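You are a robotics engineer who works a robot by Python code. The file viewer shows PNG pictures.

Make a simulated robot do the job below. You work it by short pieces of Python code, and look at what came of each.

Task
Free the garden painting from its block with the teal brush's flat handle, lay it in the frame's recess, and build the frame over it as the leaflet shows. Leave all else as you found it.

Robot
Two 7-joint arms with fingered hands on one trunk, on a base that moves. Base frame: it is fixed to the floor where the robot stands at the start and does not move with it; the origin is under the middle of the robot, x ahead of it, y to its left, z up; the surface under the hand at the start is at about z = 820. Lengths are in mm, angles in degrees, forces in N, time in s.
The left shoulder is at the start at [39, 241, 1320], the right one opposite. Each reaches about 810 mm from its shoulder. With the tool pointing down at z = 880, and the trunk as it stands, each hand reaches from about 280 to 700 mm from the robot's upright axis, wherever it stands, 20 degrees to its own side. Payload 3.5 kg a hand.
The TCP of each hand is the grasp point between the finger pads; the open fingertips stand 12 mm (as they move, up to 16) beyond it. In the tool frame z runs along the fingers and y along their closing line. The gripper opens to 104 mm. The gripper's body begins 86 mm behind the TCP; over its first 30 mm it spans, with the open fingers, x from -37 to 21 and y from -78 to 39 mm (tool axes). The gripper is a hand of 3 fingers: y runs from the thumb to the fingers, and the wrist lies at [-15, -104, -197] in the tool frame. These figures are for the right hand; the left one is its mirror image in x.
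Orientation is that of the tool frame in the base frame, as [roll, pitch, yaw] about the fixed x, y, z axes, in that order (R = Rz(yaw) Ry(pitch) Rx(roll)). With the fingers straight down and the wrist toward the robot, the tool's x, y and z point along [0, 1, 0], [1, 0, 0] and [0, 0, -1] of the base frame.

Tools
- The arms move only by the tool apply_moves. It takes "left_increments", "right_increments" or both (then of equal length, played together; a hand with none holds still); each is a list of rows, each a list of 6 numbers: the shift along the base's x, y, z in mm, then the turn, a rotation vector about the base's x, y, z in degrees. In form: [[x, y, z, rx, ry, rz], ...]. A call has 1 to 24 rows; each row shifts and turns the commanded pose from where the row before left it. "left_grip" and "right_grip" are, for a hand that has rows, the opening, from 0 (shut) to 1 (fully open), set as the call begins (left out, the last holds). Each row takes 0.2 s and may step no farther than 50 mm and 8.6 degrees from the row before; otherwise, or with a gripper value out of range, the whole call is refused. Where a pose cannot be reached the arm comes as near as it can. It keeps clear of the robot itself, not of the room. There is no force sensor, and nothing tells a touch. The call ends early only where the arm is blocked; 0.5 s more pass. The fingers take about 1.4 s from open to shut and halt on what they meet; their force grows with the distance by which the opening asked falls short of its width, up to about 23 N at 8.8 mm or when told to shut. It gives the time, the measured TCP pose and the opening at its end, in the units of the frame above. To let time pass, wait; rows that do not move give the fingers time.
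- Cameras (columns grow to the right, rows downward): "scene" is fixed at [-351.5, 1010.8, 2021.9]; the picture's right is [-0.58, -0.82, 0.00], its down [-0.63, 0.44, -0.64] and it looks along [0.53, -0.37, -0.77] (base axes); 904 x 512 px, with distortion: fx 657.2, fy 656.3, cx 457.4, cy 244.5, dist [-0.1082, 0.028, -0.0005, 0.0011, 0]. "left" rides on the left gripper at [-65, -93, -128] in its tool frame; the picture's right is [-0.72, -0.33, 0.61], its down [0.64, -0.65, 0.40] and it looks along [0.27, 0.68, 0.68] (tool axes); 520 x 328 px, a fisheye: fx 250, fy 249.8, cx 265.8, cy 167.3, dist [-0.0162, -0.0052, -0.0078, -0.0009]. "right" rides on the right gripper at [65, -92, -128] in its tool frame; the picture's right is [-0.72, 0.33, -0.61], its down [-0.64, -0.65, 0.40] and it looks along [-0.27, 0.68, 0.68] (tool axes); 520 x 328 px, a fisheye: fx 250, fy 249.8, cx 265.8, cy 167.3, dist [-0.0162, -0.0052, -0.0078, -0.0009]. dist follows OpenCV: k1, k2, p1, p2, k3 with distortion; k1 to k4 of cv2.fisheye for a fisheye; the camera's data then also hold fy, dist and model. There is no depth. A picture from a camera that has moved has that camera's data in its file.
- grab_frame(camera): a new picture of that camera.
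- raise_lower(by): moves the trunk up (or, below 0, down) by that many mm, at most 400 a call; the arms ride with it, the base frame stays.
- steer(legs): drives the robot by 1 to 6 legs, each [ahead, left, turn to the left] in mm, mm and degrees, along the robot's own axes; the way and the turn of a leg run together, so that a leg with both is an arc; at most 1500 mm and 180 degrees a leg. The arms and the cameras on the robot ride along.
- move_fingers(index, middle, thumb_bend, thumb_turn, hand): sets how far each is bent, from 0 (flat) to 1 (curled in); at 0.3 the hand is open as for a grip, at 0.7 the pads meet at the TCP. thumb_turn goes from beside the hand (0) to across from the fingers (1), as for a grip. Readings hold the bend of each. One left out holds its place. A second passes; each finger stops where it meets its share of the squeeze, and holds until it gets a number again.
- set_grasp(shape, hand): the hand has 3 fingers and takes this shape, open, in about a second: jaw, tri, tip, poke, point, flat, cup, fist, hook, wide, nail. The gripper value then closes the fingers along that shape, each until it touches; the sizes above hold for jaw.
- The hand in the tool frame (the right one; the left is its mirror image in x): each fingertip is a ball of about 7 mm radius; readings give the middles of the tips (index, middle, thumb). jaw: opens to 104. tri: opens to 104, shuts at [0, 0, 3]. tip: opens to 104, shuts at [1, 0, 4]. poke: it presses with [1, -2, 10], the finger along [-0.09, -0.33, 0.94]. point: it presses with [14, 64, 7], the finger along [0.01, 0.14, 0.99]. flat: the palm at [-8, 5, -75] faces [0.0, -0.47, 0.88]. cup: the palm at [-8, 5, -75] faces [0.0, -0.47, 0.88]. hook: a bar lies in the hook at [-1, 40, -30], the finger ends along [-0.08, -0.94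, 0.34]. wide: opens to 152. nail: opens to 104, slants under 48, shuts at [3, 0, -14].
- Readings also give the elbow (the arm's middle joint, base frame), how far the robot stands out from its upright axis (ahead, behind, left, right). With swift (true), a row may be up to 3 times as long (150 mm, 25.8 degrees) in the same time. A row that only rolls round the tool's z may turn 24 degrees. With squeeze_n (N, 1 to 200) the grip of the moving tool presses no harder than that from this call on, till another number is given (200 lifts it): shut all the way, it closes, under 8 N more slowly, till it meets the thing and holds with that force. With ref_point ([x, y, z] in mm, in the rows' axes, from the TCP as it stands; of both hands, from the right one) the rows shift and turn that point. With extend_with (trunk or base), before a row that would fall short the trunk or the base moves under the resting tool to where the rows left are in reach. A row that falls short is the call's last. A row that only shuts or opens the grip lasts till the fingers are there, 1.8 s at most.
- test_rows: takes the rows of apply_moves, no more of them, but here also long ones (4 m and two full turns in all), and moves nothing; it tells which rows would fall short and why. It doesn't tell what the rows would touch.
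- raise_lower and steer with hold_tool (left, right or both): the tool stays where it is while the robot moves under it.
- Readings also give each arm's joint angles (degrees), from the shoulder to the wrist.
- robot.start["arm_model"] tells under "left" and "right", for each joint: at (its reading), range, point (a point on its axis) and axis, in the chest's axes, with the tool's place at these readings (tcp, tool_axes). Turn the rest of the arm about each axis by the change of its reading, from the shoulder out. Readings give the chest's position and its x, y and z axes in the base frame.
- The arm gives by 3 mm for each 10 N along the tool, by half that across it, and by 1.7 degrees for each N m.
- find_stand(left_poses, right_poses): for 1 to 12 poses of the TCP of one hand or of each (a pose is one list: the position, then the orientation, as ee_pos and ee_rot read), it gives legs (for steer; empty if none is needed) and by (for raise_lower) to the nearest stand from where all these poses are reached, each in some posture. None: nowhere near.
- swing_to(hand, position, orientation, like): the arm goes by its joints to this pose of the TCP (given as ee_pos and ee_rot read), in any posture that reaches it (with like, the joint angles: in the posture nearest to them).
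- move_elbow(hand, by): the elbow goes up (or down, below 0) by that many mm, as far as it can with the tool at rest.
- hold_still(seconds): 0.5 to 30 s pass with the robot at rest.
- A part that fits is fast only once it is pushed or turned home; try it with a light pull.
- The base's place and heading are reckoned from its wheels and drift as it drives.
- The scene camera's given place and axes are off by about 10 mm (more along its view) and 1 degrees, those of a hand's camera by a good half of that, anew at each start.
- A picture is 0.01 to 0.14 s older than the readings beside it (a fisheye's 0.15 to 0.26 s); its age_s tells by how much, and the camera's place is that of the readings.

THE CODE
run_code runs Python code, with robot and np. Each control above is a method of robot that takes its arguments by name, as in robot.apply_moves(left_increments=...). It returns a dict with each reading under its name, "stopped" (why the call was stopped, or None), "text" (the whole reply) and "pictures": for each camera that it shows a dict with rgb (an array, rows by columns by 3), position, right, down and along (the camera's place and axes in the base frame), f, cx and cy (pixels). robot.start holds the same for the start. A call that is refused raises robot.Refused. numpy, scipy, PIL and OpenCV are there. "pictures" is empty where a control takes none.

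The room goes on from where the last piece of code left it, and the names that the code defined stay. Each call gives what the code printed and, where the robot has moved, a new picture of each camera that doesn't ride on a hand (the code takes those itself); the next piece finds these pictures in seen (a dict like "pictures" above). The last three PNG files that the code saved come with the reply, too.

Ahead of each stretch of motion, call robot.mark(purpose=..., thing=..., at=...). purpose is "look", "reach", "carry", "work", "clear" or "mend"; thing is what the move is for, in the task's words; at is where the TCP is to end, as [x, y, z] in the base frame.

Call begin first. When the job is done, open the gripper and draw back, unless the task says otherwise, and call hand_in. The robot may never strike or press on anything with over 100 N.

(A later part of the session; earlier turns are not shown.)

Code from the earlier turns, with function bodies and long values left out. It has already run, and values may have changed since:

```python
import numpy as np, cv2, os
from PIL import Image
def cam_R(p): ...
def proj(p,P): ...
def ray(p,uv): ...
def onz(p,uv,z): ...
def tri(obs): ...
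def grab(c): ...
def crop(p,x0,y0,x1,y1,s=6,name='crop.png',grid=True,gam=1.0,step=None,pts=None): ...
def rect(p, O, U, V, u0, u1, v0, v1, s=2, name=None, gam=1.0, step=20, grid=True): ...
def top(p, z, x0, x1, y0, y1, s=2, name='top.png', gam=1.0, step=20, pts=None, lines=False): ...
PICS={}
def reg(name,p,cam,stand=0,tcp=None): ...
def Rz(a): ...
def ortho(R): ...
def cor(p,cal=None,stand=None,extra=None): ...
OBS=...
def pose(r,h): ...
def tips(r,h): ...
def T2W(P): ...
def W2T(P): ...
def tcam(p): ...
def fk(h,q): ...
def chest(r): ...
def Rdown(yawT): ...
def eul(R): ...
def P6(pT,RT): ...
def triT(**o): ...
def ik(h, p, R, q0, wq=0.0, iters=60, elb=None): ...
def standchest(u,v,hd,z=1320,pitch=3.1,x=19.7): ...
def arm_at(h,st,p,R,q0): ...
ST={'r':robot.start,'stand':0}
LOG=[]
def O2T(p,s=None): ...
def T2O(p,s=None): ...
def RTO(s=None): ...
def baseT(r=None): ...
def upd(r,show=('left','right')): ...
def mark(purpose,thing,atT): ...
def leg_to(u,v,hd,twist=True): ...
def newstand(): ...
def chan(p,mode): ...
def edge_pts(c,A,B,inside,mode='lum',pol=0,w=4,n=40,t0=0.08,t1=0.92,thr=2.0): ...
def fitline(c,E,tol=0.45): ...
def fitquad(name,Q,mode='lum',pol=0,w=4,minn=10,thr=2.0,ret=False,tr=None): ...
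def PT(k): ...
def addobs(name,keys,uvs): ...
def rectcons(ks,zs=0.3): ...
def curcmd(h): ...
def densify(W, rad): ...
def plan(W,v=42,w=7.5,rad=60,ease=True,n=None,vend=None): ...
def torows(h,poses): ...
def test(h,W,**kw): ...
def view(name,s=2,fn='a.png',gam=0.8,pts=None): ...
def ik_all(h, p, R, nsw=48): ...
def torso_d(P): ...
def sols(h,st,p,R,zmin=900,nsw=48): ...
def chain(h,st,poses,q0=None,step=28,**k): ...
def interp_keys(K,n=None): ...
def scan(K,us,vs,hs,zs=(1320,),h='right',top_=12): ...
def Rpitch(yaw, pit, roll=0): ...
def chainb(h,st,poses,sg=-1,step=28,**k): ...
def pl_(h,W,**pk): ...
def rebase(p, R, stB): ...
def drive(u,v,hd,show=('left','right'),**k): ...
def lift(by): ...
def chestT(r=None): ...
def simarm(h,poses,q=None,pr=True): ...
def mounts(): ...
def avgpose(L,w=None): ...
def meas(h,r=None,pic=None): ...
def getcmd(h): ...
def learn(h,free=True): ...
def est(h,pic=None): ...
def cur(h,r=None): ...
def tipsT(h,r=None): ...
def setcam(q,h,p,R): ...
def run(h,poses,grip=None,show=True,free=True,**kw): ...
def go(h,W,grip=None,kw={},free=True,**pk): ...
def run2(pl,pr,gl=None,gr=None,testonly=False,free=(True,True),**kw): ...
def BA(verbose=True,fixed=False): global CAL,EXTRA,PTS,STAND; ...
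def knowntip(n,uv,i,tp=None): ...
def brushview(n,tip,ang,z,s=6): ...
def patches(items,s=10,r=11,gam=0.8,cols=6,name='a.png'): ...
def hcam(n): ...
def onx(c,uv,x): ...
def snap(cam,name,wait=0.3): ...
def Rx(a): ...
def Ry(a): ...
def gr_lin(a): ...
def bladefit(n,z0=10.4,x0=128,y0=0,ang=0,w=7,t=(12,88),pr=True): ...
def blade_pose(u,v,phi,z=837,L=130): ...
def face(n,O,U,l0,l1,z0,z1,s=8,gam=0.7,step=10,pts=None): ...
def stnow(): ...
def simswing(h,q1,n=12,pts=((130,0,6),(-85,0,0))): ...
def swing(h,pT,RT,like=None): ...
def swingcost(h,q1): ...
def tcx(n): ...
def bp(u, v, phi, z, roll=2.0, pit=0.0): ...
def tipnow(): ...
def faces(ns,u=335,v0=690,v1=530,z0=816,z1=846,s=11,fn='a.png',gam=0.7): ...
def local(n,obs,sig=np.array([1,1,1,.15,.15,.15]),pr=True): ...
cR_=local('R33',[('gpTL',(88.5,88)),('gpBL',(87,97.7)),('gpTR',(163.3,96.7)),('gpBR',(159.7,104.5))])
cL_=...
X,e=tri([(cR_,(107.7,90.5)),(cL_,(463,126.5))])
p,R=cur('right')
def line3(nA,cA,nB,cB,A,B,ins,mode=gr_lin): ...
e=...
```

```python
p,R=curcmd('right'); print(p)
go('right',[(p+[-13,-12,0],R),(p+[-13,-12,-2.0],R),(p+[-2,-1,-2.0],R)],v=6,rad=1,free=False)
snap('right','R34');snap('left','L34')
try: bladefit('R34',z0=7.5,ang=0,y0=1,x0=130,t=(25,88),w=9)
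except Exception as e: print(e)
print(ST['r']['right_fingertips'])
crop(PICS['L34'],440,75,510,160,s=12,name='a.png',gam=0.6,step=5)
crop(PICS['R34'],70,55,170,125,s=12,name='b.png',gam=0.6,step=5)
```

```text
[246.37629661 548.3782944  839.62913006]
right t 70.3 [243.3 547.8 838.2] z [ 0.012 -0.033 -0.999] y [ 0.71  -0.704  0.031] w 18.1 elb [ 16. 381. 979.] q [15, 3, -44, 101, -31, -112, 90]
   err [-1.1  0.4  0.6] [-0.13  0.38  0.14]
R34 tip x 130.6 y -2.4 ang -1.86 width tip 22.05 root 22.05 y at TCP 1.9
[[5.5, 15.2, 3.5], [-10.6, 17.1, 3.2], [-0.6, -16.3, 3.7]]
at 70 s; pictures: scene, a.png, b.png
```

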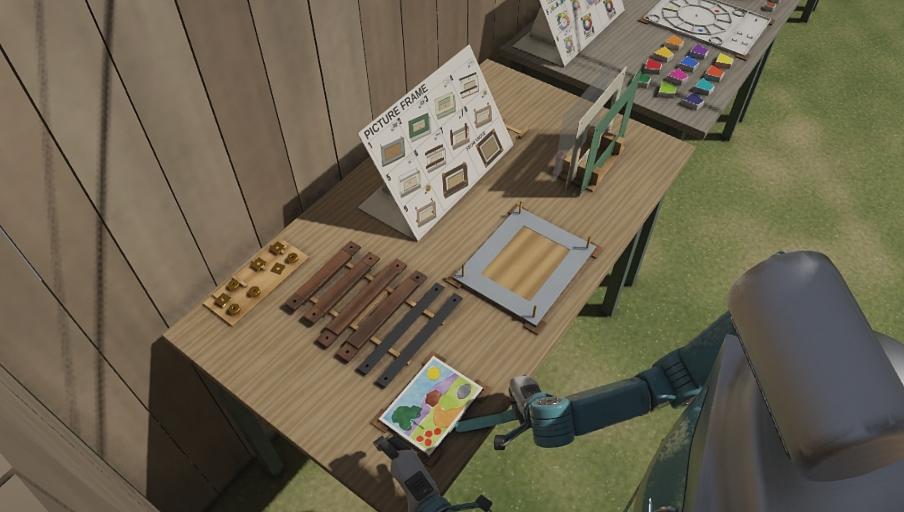

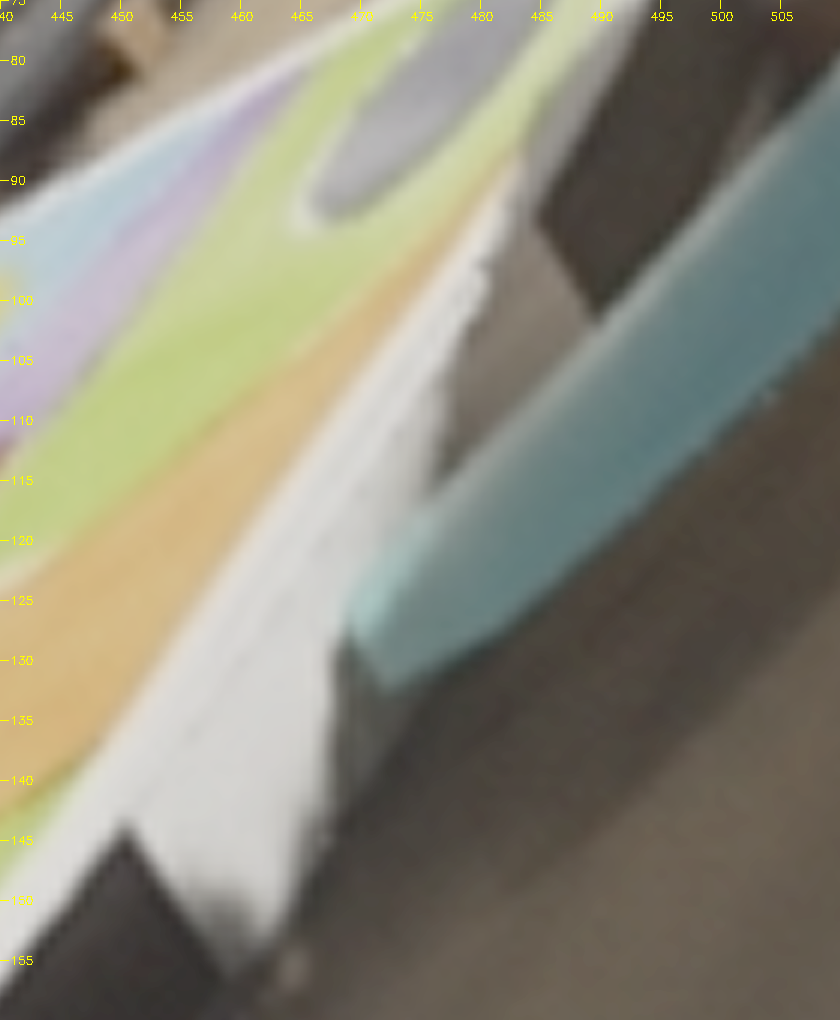

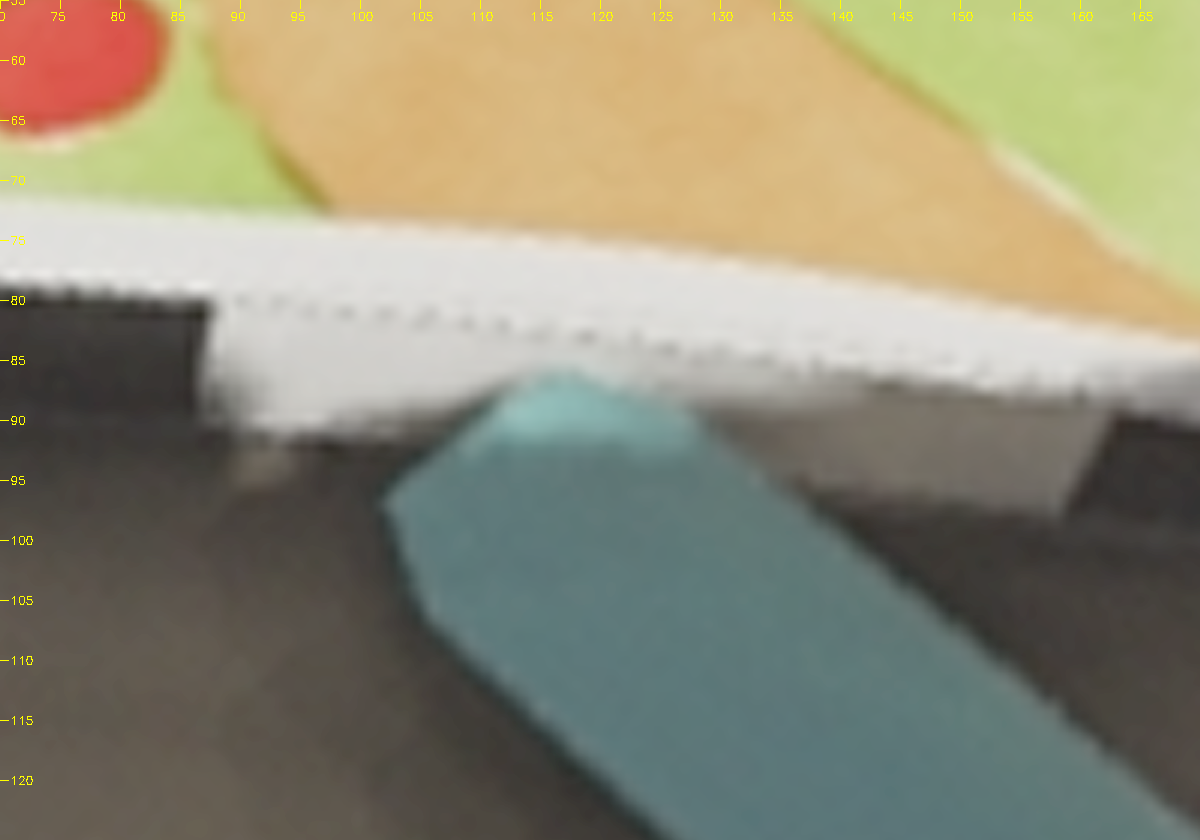

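```python
p,R=curcmd('right'); print(p)
go('right',[(p+[-7,-8,0],R),(p+[-7,-8,1.4],R),(p+[2,0,1.4],R)],v=4.5,rad=1,free=False)
snap('right','R35');snap('left','L35')
try: bladefit('R35',z0=7.5,ang=0,y0=1,x0=130,t=(25,88),w=9)
except Exception as e: print(e)
print(ST['r']['right_fingertips'])
crop(PICS['L35'],440,75,510,160,s=12,name='a.png',gam=1,step=5)
crop(PICS['R35'],70,55,170,125,s=12,name='b.png',gam=1,step=5)
```

```text
[244.37629661 547.3782944  837.62913006]
right t 72.0 [245.9 547.7 838.7] z [ 0.011 -0.032 -0.999] y [ 0.711 -0.703  0.031] w 17.2 elb [ 13. 383. 979.] q [15, 3, -44, 101, -31, -112, 90]
   err [-0.5  0.3 -0.3] [-0.11  0.4   0.21]
R35 tip x 130.5 y -4.6 ang -2.78 width tip 22.07 root 22.05 y at TCP 1.7
[[5.5, 15.2, 3.5], [-10.6, 17.1, 3.2], [-0.6, -16.3, 3.7]]
at 72 s; pictures: scene, a.png, b.png
```

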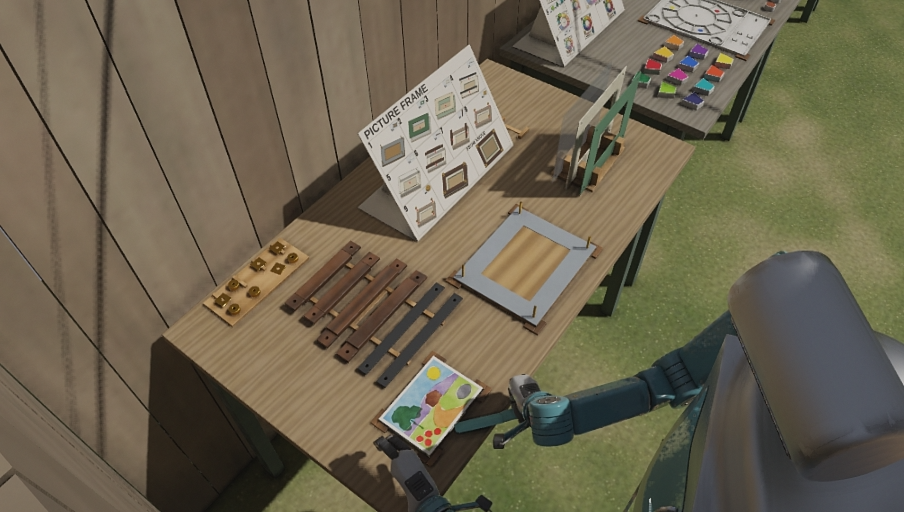

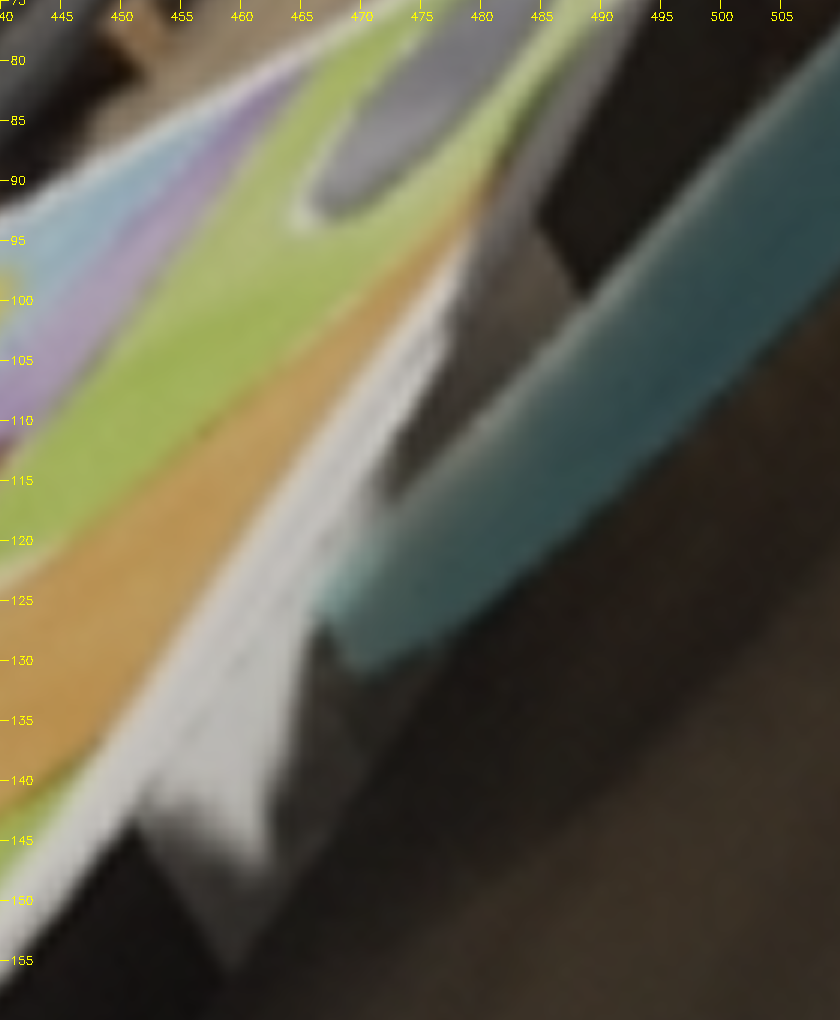

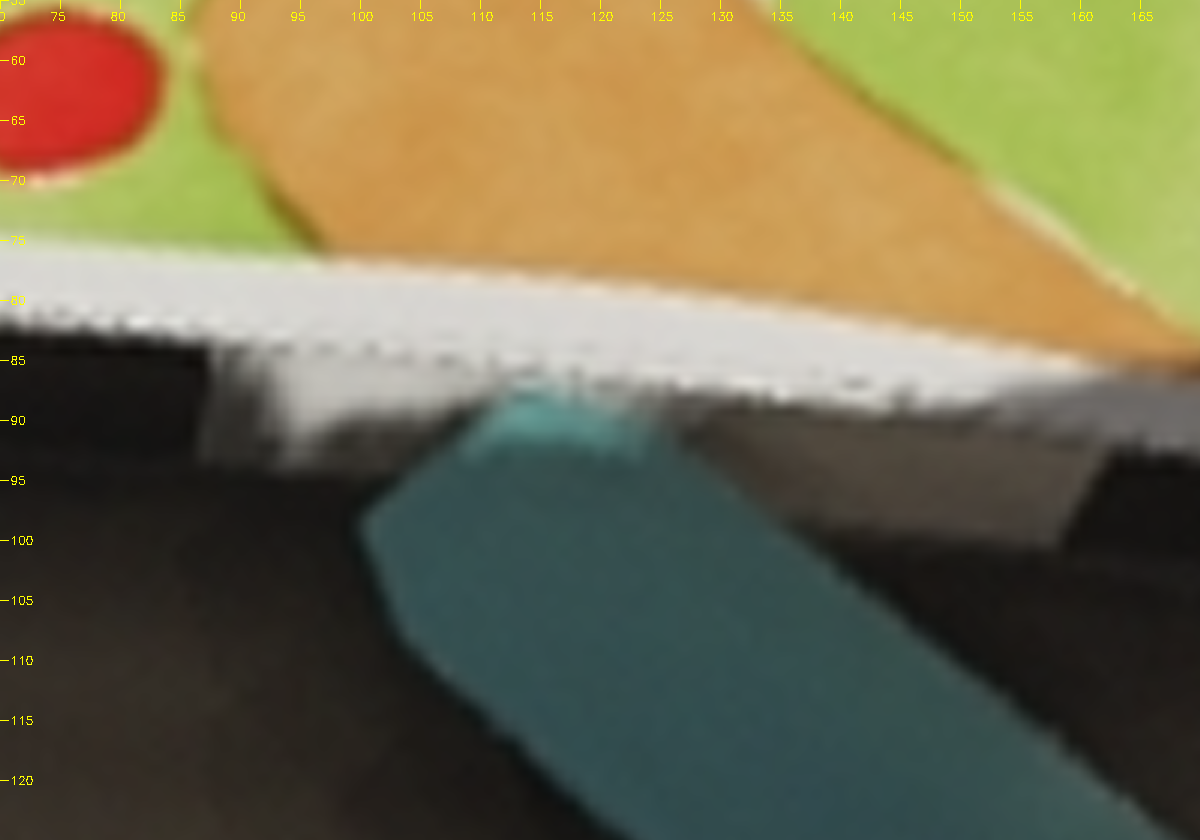

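```python
p,R=curcmd('right'); print(p)
go('right',[(p+[-8,-8,0],R),(p+[-8,-8,1.3],R),(p+[3,-1,1.3],R)],v=4.5,rad=1,free=False)
def look2(i,lb=(430,75,510,160),rb=(60,45,180,125),t=(25,88)):
    snap('right',f'R{i}');snap('left',f'L{i}')
    try: bladefit(f'R{i}',z0=7.5,ang=0,y0=0,x0=130,t=t,w=10)
    except Exception as e: print(e)
    crop(PICS[f'L{i}'],*lb,s=12,name='a.png',gam=0.8,step=5)
    crop(PICS[f'R{i}'],*rb,s=12,name='b.png',gam=0.8,step=5)
look2(36)
```

```text
[246.37629661 547.3782944  839.02913006]
right t 73.7 [248.9 546.4 841.2] z [ 0.013 -0.031 -0.999] y [ 0.711 -0.702  0.032] w 16.0 elb [ 18. 384. 979.] q [16, 3, -44, 101, -31, -112, 89]
   err [-0.5  0.   0.9] [-0.06  0.29  0.28]
R36 tip x 134.4 y -11.9 ang -5.44 width tip 21.12 root 21.70 y at TCP 0.9
at 74 s; pictures: scene, a.png, b.png
```

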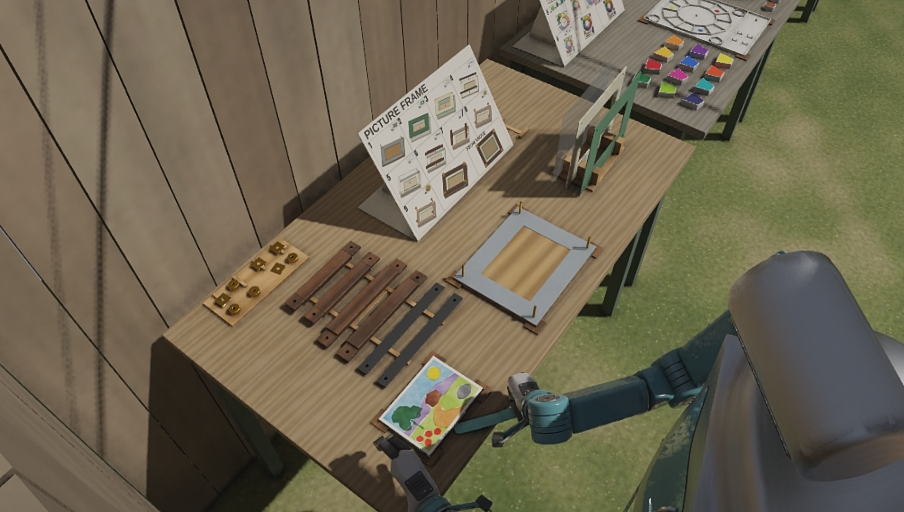

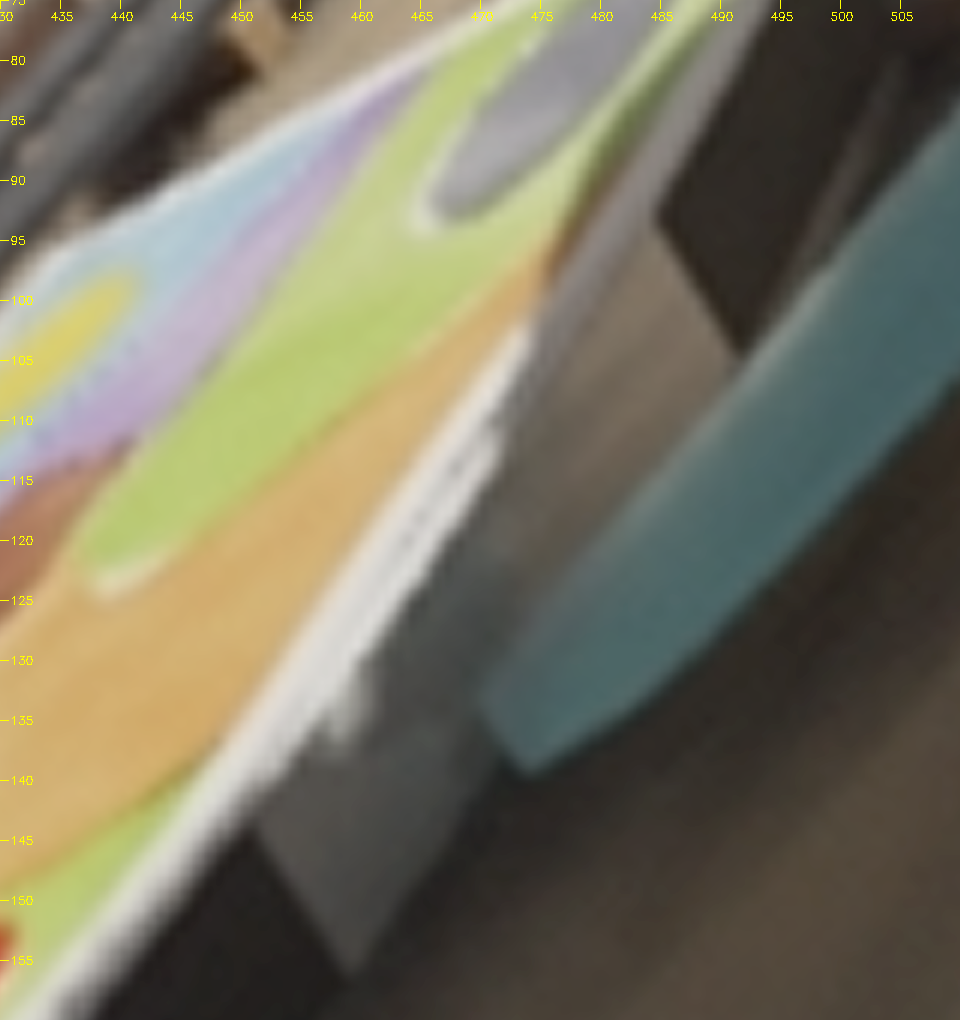

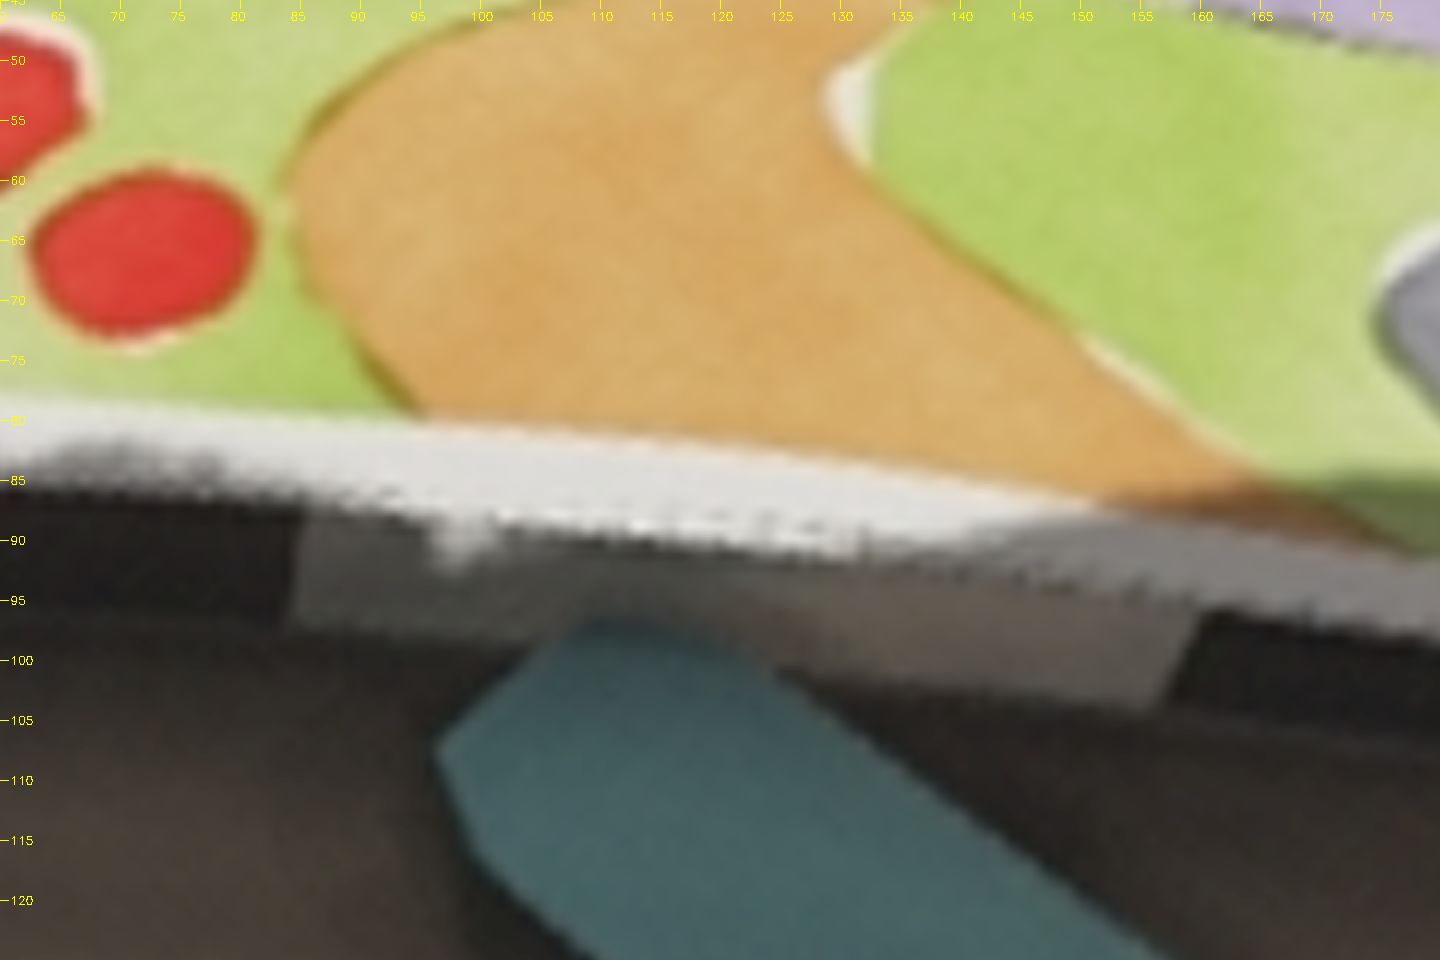

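```python
ims=[crop(PICS[n],190,140,350,290,s=6,name='tmp.jpg',gam=0.5) for n in('R31','R36')]
Image.fromarray(np.hstack(ims)).save('a.png')
for r in LOG[-7:]: print(r['right_fingertips'],r['right_bend'],r['right_grip_width'])
snap('scene','S36'); crop(PICS['S36'],440,350,600,470,s=8,name='b.png',gam=0.7)
```

```text
[[5.3, 16.8, 4.6], [-11.2, 16.2, 3.0], [0.4, -16.4, 3.0]] [0.64, 0.63, 0.63, 1.0] 18.4
[[5.3, 16.8, 4.6], [-11.2, 16.2, 3.0], [0.4, -16.4, 3.0]] [0.63, 0.63, 0.64, 1.0] 18.1
[[5.3, 16.8, 4.6], [-11.2, 16.3, 3.8], [0.4, -16.4, 3.0]] [0.64, 0.63, 0.64, 1.0] 18.1
[[5.3, 16.8, 4.6], [-11.2, 16.3, 3.8], [0.4, -16.4, 3.0]] [0.64, 0.63, 0.64, 1.0] 18.1
[[5.5, 15.2, 3.5], [-10.6, 17.1, 3.2], [-0.6, -16.3, 3.7]] [0.64, 0.63, 0.64, 1.0] 18.1
[[5.5, 15.2, 3.5], [-10.6, 17.1, 3.2], [-0.6, -16.3, 3.7]] [0.63, 0.63, 0.64, 1.0] 17.2
[[5.5, 15.2, 3.5], [-10.6, 17.1, 3.2], [-0.6, -16.3, 3.7]] [0.64, 0.63, 0.64, 1.0] 16.0
at 74 s; pictures: a.png, b.png
```

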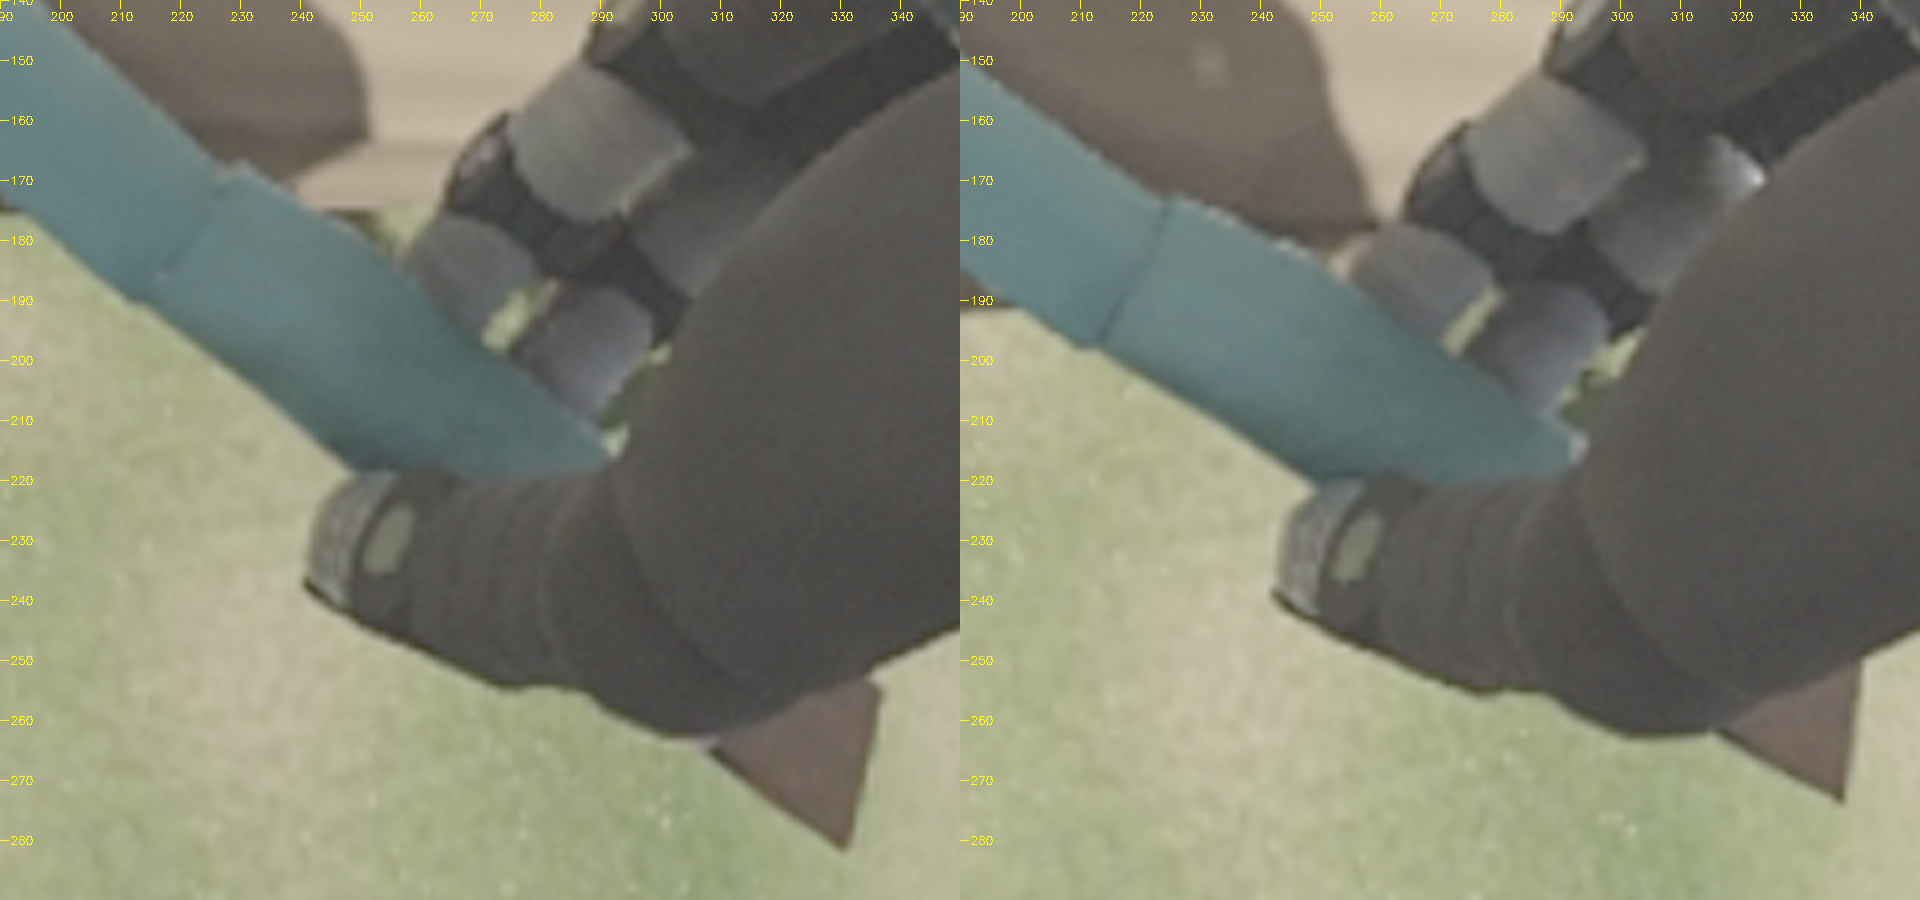

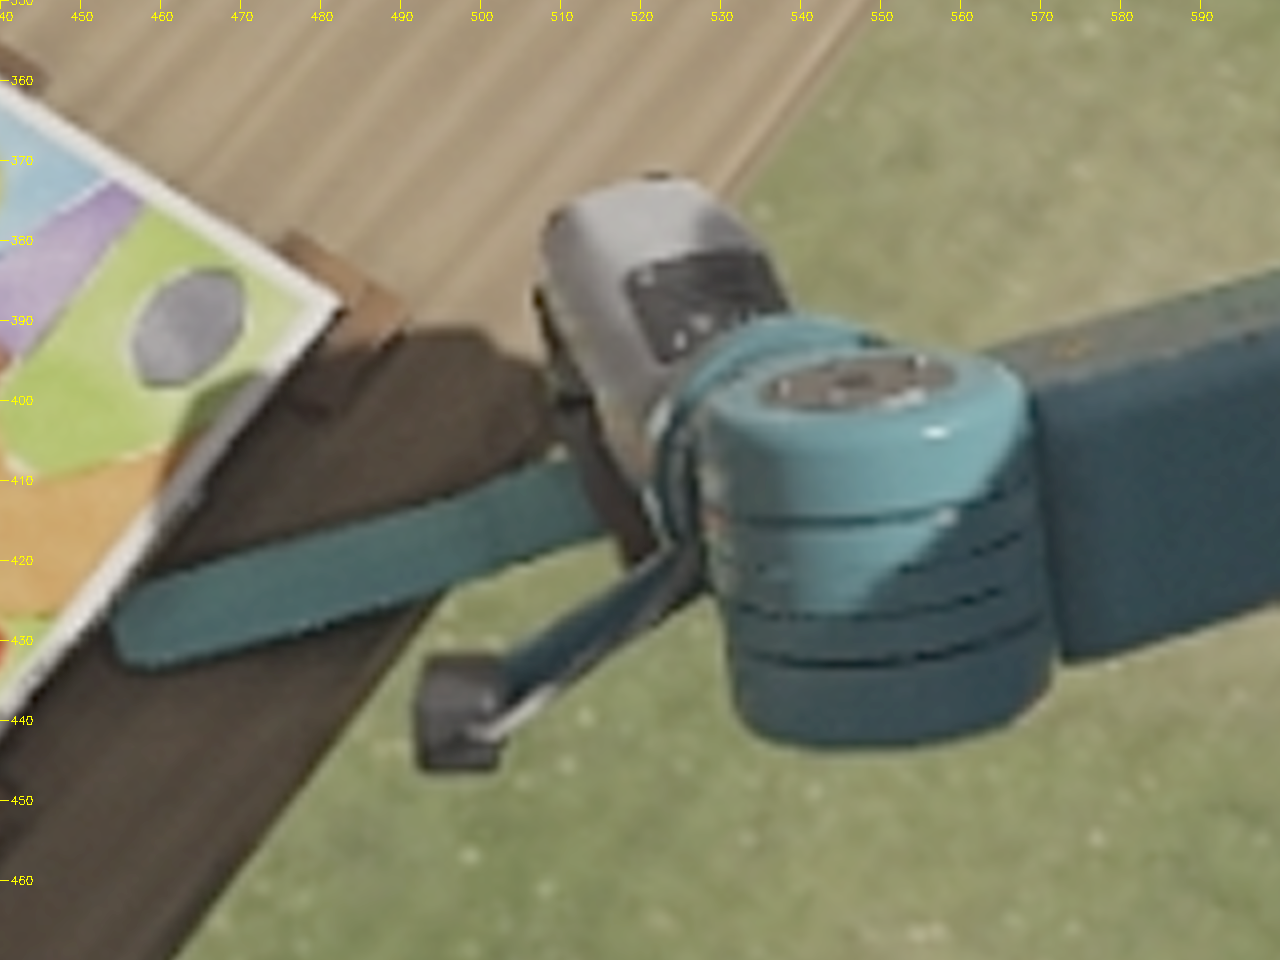

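```python
p,R=curcmd('right')
piv=np.array([325,640,0.])
def about(p,R,piv,Q,sh=(0,0,0)): return piv+Q@(p-piv)+np.array(sh,float),Q@R
p1=p+[-9,-7,0]; p2,R2=about(p1,R,piv,Rz(25),(0,0,6))
print(p2)
go('right',[(p1+[0,0,1],R),(p2,R2)],v=14,w=4,rad=4)
look2(37)
ims=[crop(PICS[n],190,140,350,290,s=6,name='tmp.jpg',gam=0.5) for n in('R31','R37')]
Image.fromarray(np.hstack(ims)).save('c.png')
print(ST['r']['right_fingertips'])
```

```text
[290.82944897 513.04224224 846.32913006]
right t 75.9 [290.1 512.3 847.1] z [ 0.031 -0.018 -0.999] y [ 0.94  -0.34   0.035] w 16.1 elb [ 37. 304. 991.] q [16, 18, -42, 110, -17, -96, 72]
   err [-1.  -1.1  1.2] [ 0.15 -0.15  0.02]
R37 tip x 127.9 y -10.2 ang -4.90 width tip 20.91 root 21.73 y at TCP 0.7
[[5.5, 15.2, 3.5], [-10.6, 16.1, 3.3], [-0.6, -16.3, 3.7]]
at 76 s; pictures: scene, a.png, b.png, c.png
```

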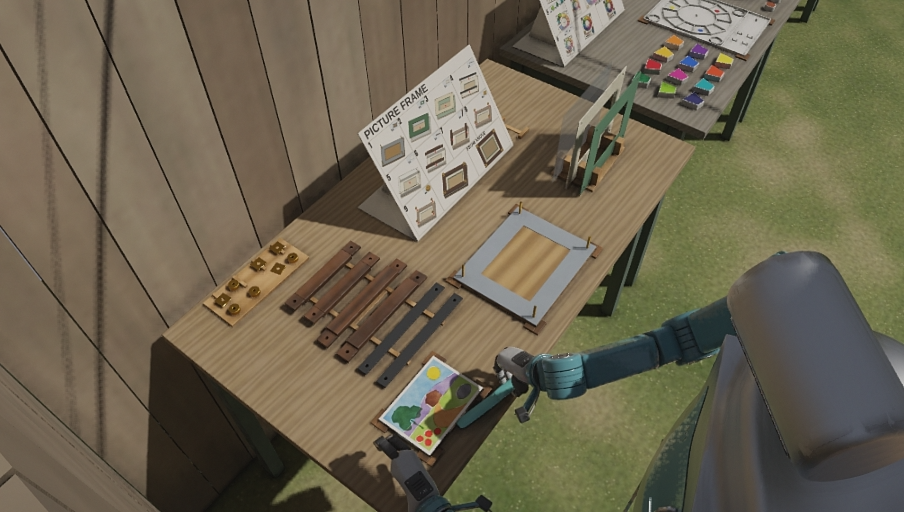

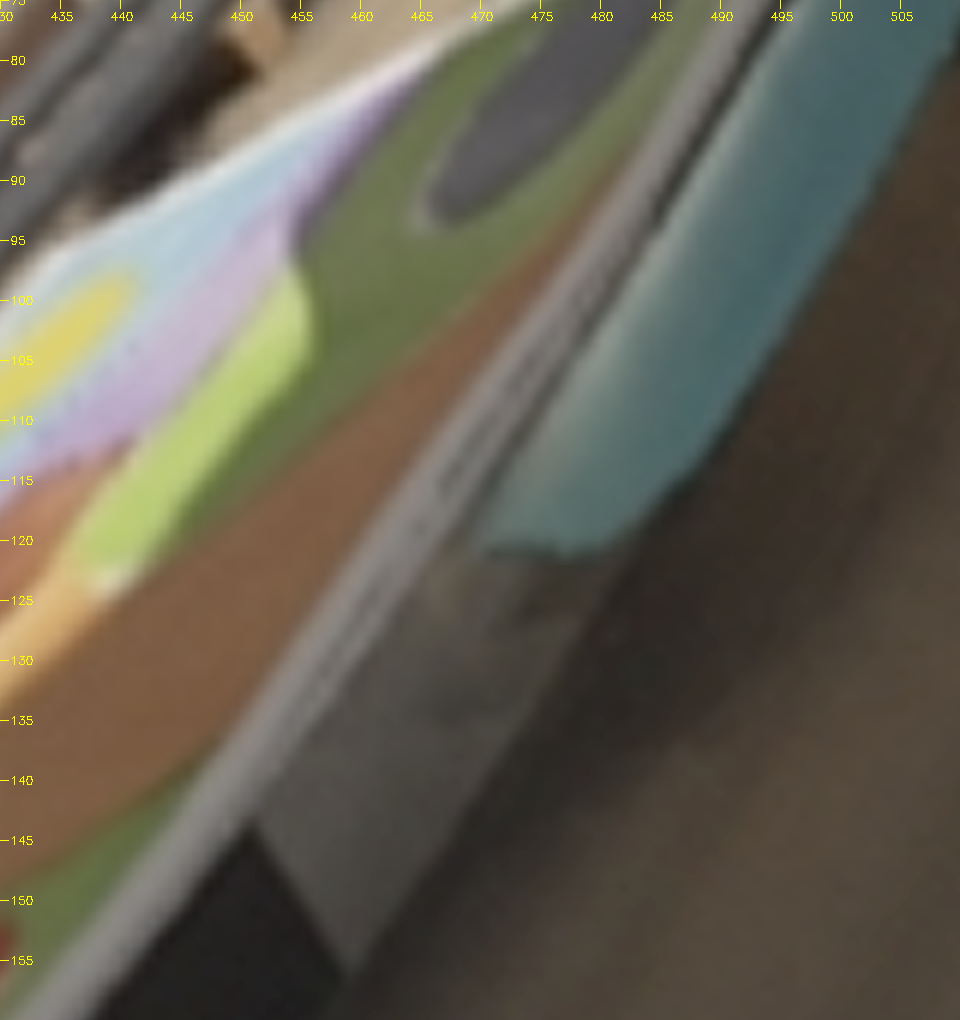

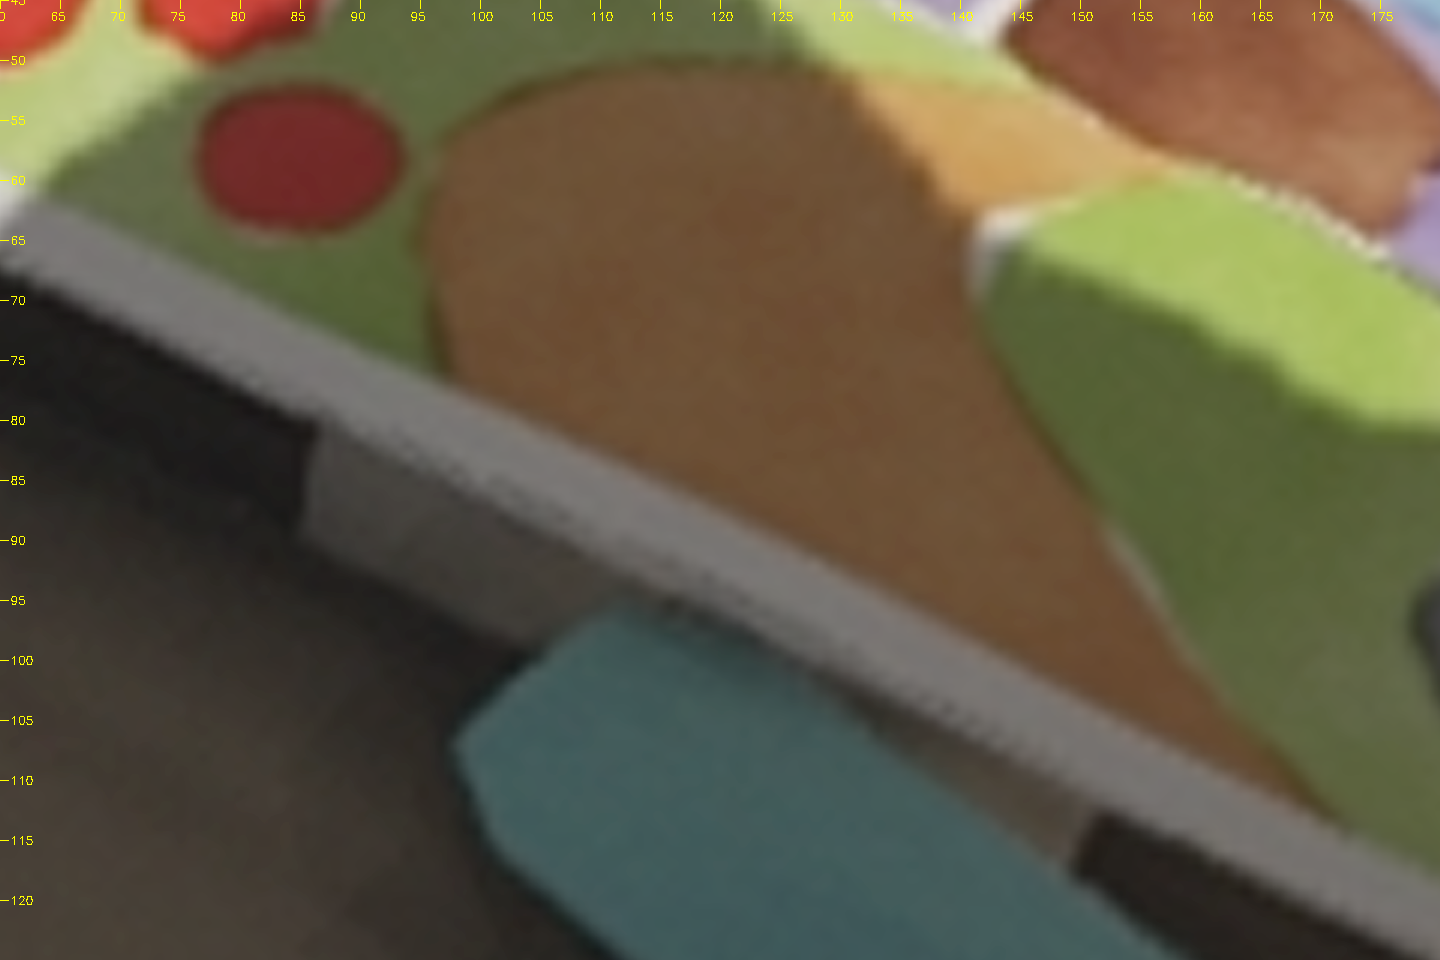

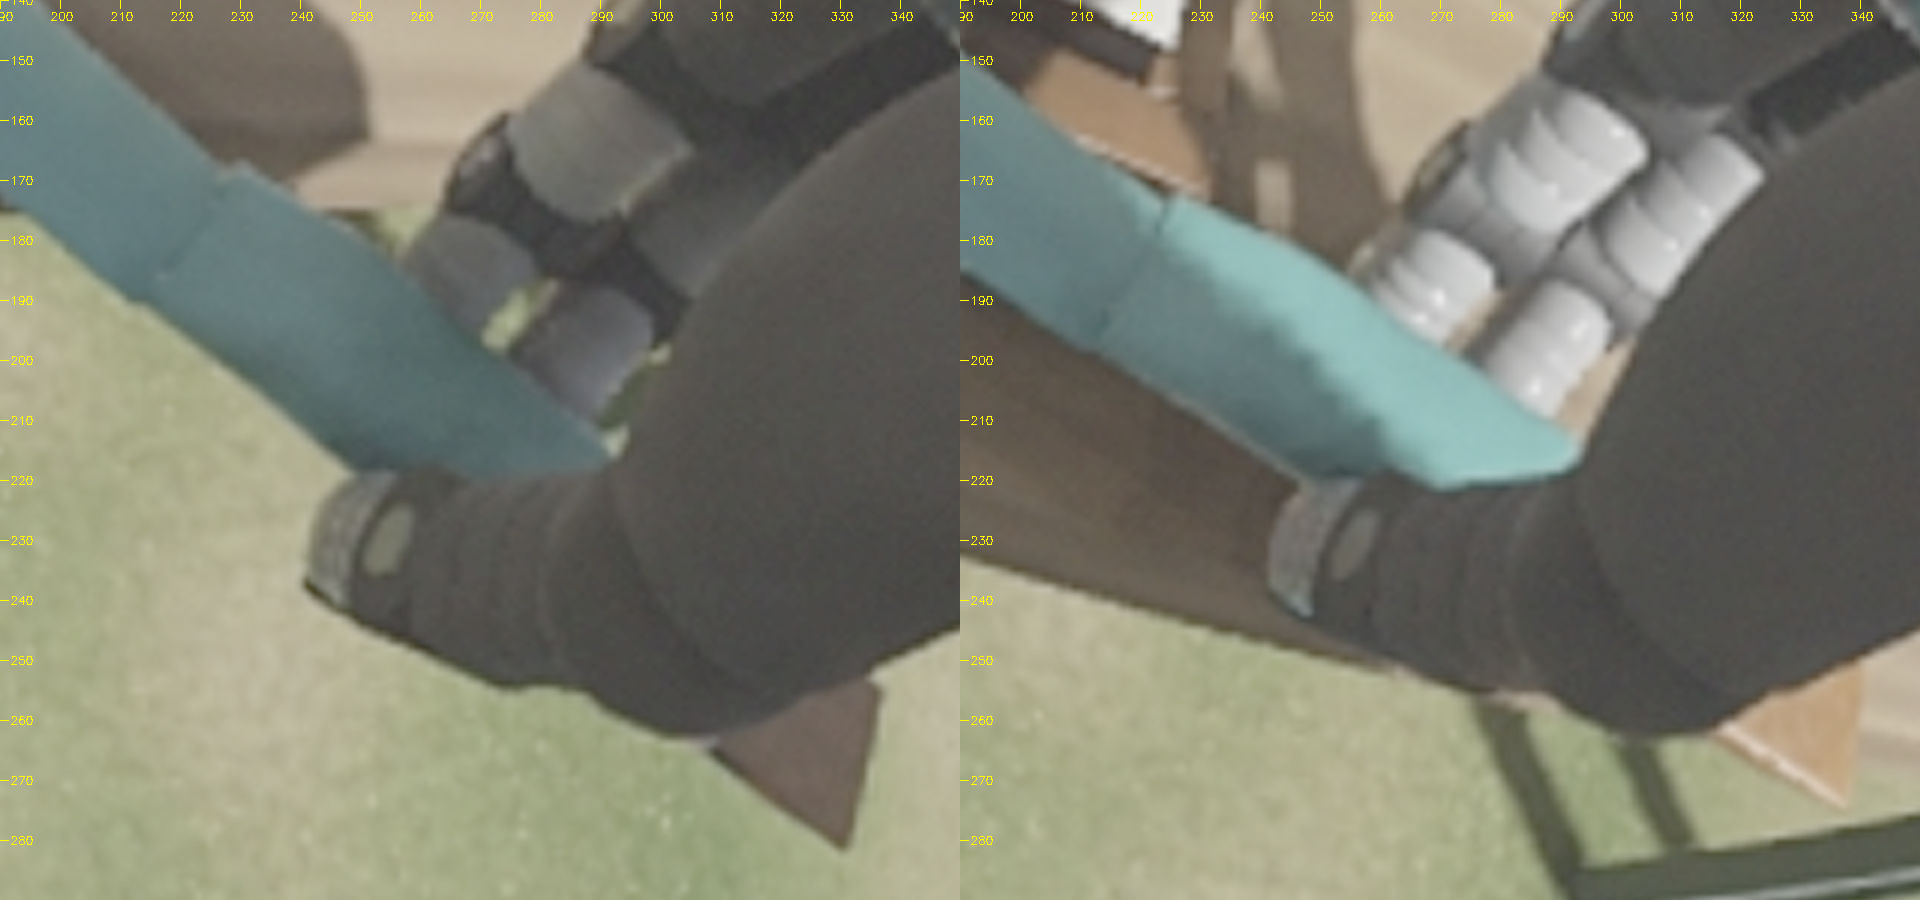

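```python
GP=['gpTL','gpBL','gpTR','gpBR']
cR_=local('R37',[('gpTL',(86.7,80)),('gpBL',(85,89.5)),('gpTR',(151.5,112.3))])
cL_=local('L37',[('gpTL',(450.7,143.2)),('gpBL',(458.7,156.3)),('gpTR',(484.7,93.5))],sig=np.array([1,1,1,.1,.1,.1]))
p,R=cur('right')
for a,b in(((111.8,95.3),(469.7,120.7)),((97.5,107),(479,121.5))):
    X,e=tri([(cR_,a),(cL_,b)]); print(X.round(1),e,'tool',(R.T@(X-p)).round(1))
def blade3d(cR_,cL_,p,R,tip,x0=112,x1=70):
    out=[]
    for y in(-11,11):
        A=p+R@(tip*x0/130+[0,y,0]+np.array([0,0,7.5*(1-x0/130)])); B=p+R@(tip*x1/130+[0,y,0]+np.array([0,0,7.5*(1-x1/130)]))
        L=line3('',cR_,'',cL_,A,B,(A+B)/2-R[:,1]*y); out.append(L); print(y,L.round(1).tolist(),'tool',((L-p)@R).round(1).tolist())
    return out
o=blade3d(cR_,cL_,p,R,np.array([130,-5,15.]),x1=85)
```

```text
R37 extra [-1.57  0.67  0.83  0.07  0.02 -0.02] res 0.35
L37 extra [ 0.63  0.25 -0.04  0.02  0.    0.  ] res 0.26
[335.5 634.1 830. ] [array([-0. ,  0.1]), array([-0.1, -0. ])] tool [130.    0.5  16.4]
[322.6 638.9 829.6] [array([ 0.1, -0.9]), array([0.9, 0.1])] tool [130.1 -13.2  16.3]
-11 [[313.1, 622.9, 831.2], [304.9, 597.2, 833.0]] tool [[111.9, -16.6, 14.6], [84.9, -15.6, 13.1]]
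11 [[333.2, 615.6, 831.7], [324.9, 590.0, 834.6]] tool [[111.9, 4.7, 14.9], [84.9, 5.7, 12.2]]
at 76 s; pictures: none, as the robot has not moved
```

```python
p,R=curcmd('right'); tip=np.array([329,636.5,829.8])
def pitchQ(phi,a): return Rz(phi)@Ry(a)@Rz(-phi)   # a>0 lowers the tip
Q=Rz(-12)@pitchQ(73,-1.0)
p2,R2=about(p,R,tip,Q,(-2,-5,2.3)); print(p2)
go('right',[(p2,R2)],v=10,w=3.5)
look2(38,lb=(440,85,510,160),rb=(70,65,170,125))
```

```text
[263.55483826 518.2310978  846.67442263]
right t 77.2 [263.8 518.  847. ] z [ 0.032 -0.012 -0.999] y [ 0.847 -0.53   0.034] w 16.6 elb [ 21. 330. 981.] q [14, 13, -43, 110, -24, -105, 81]
   err [ 0.4 -0.4  0.5] [-0.21  0.12 -0.11]
R38 tip x 126.5 y 7.6 ang 2.88 width tip 20.71 root 21.39 y at TCP 1.2
at 77 s; pictures: scene, a.png, b.png
```

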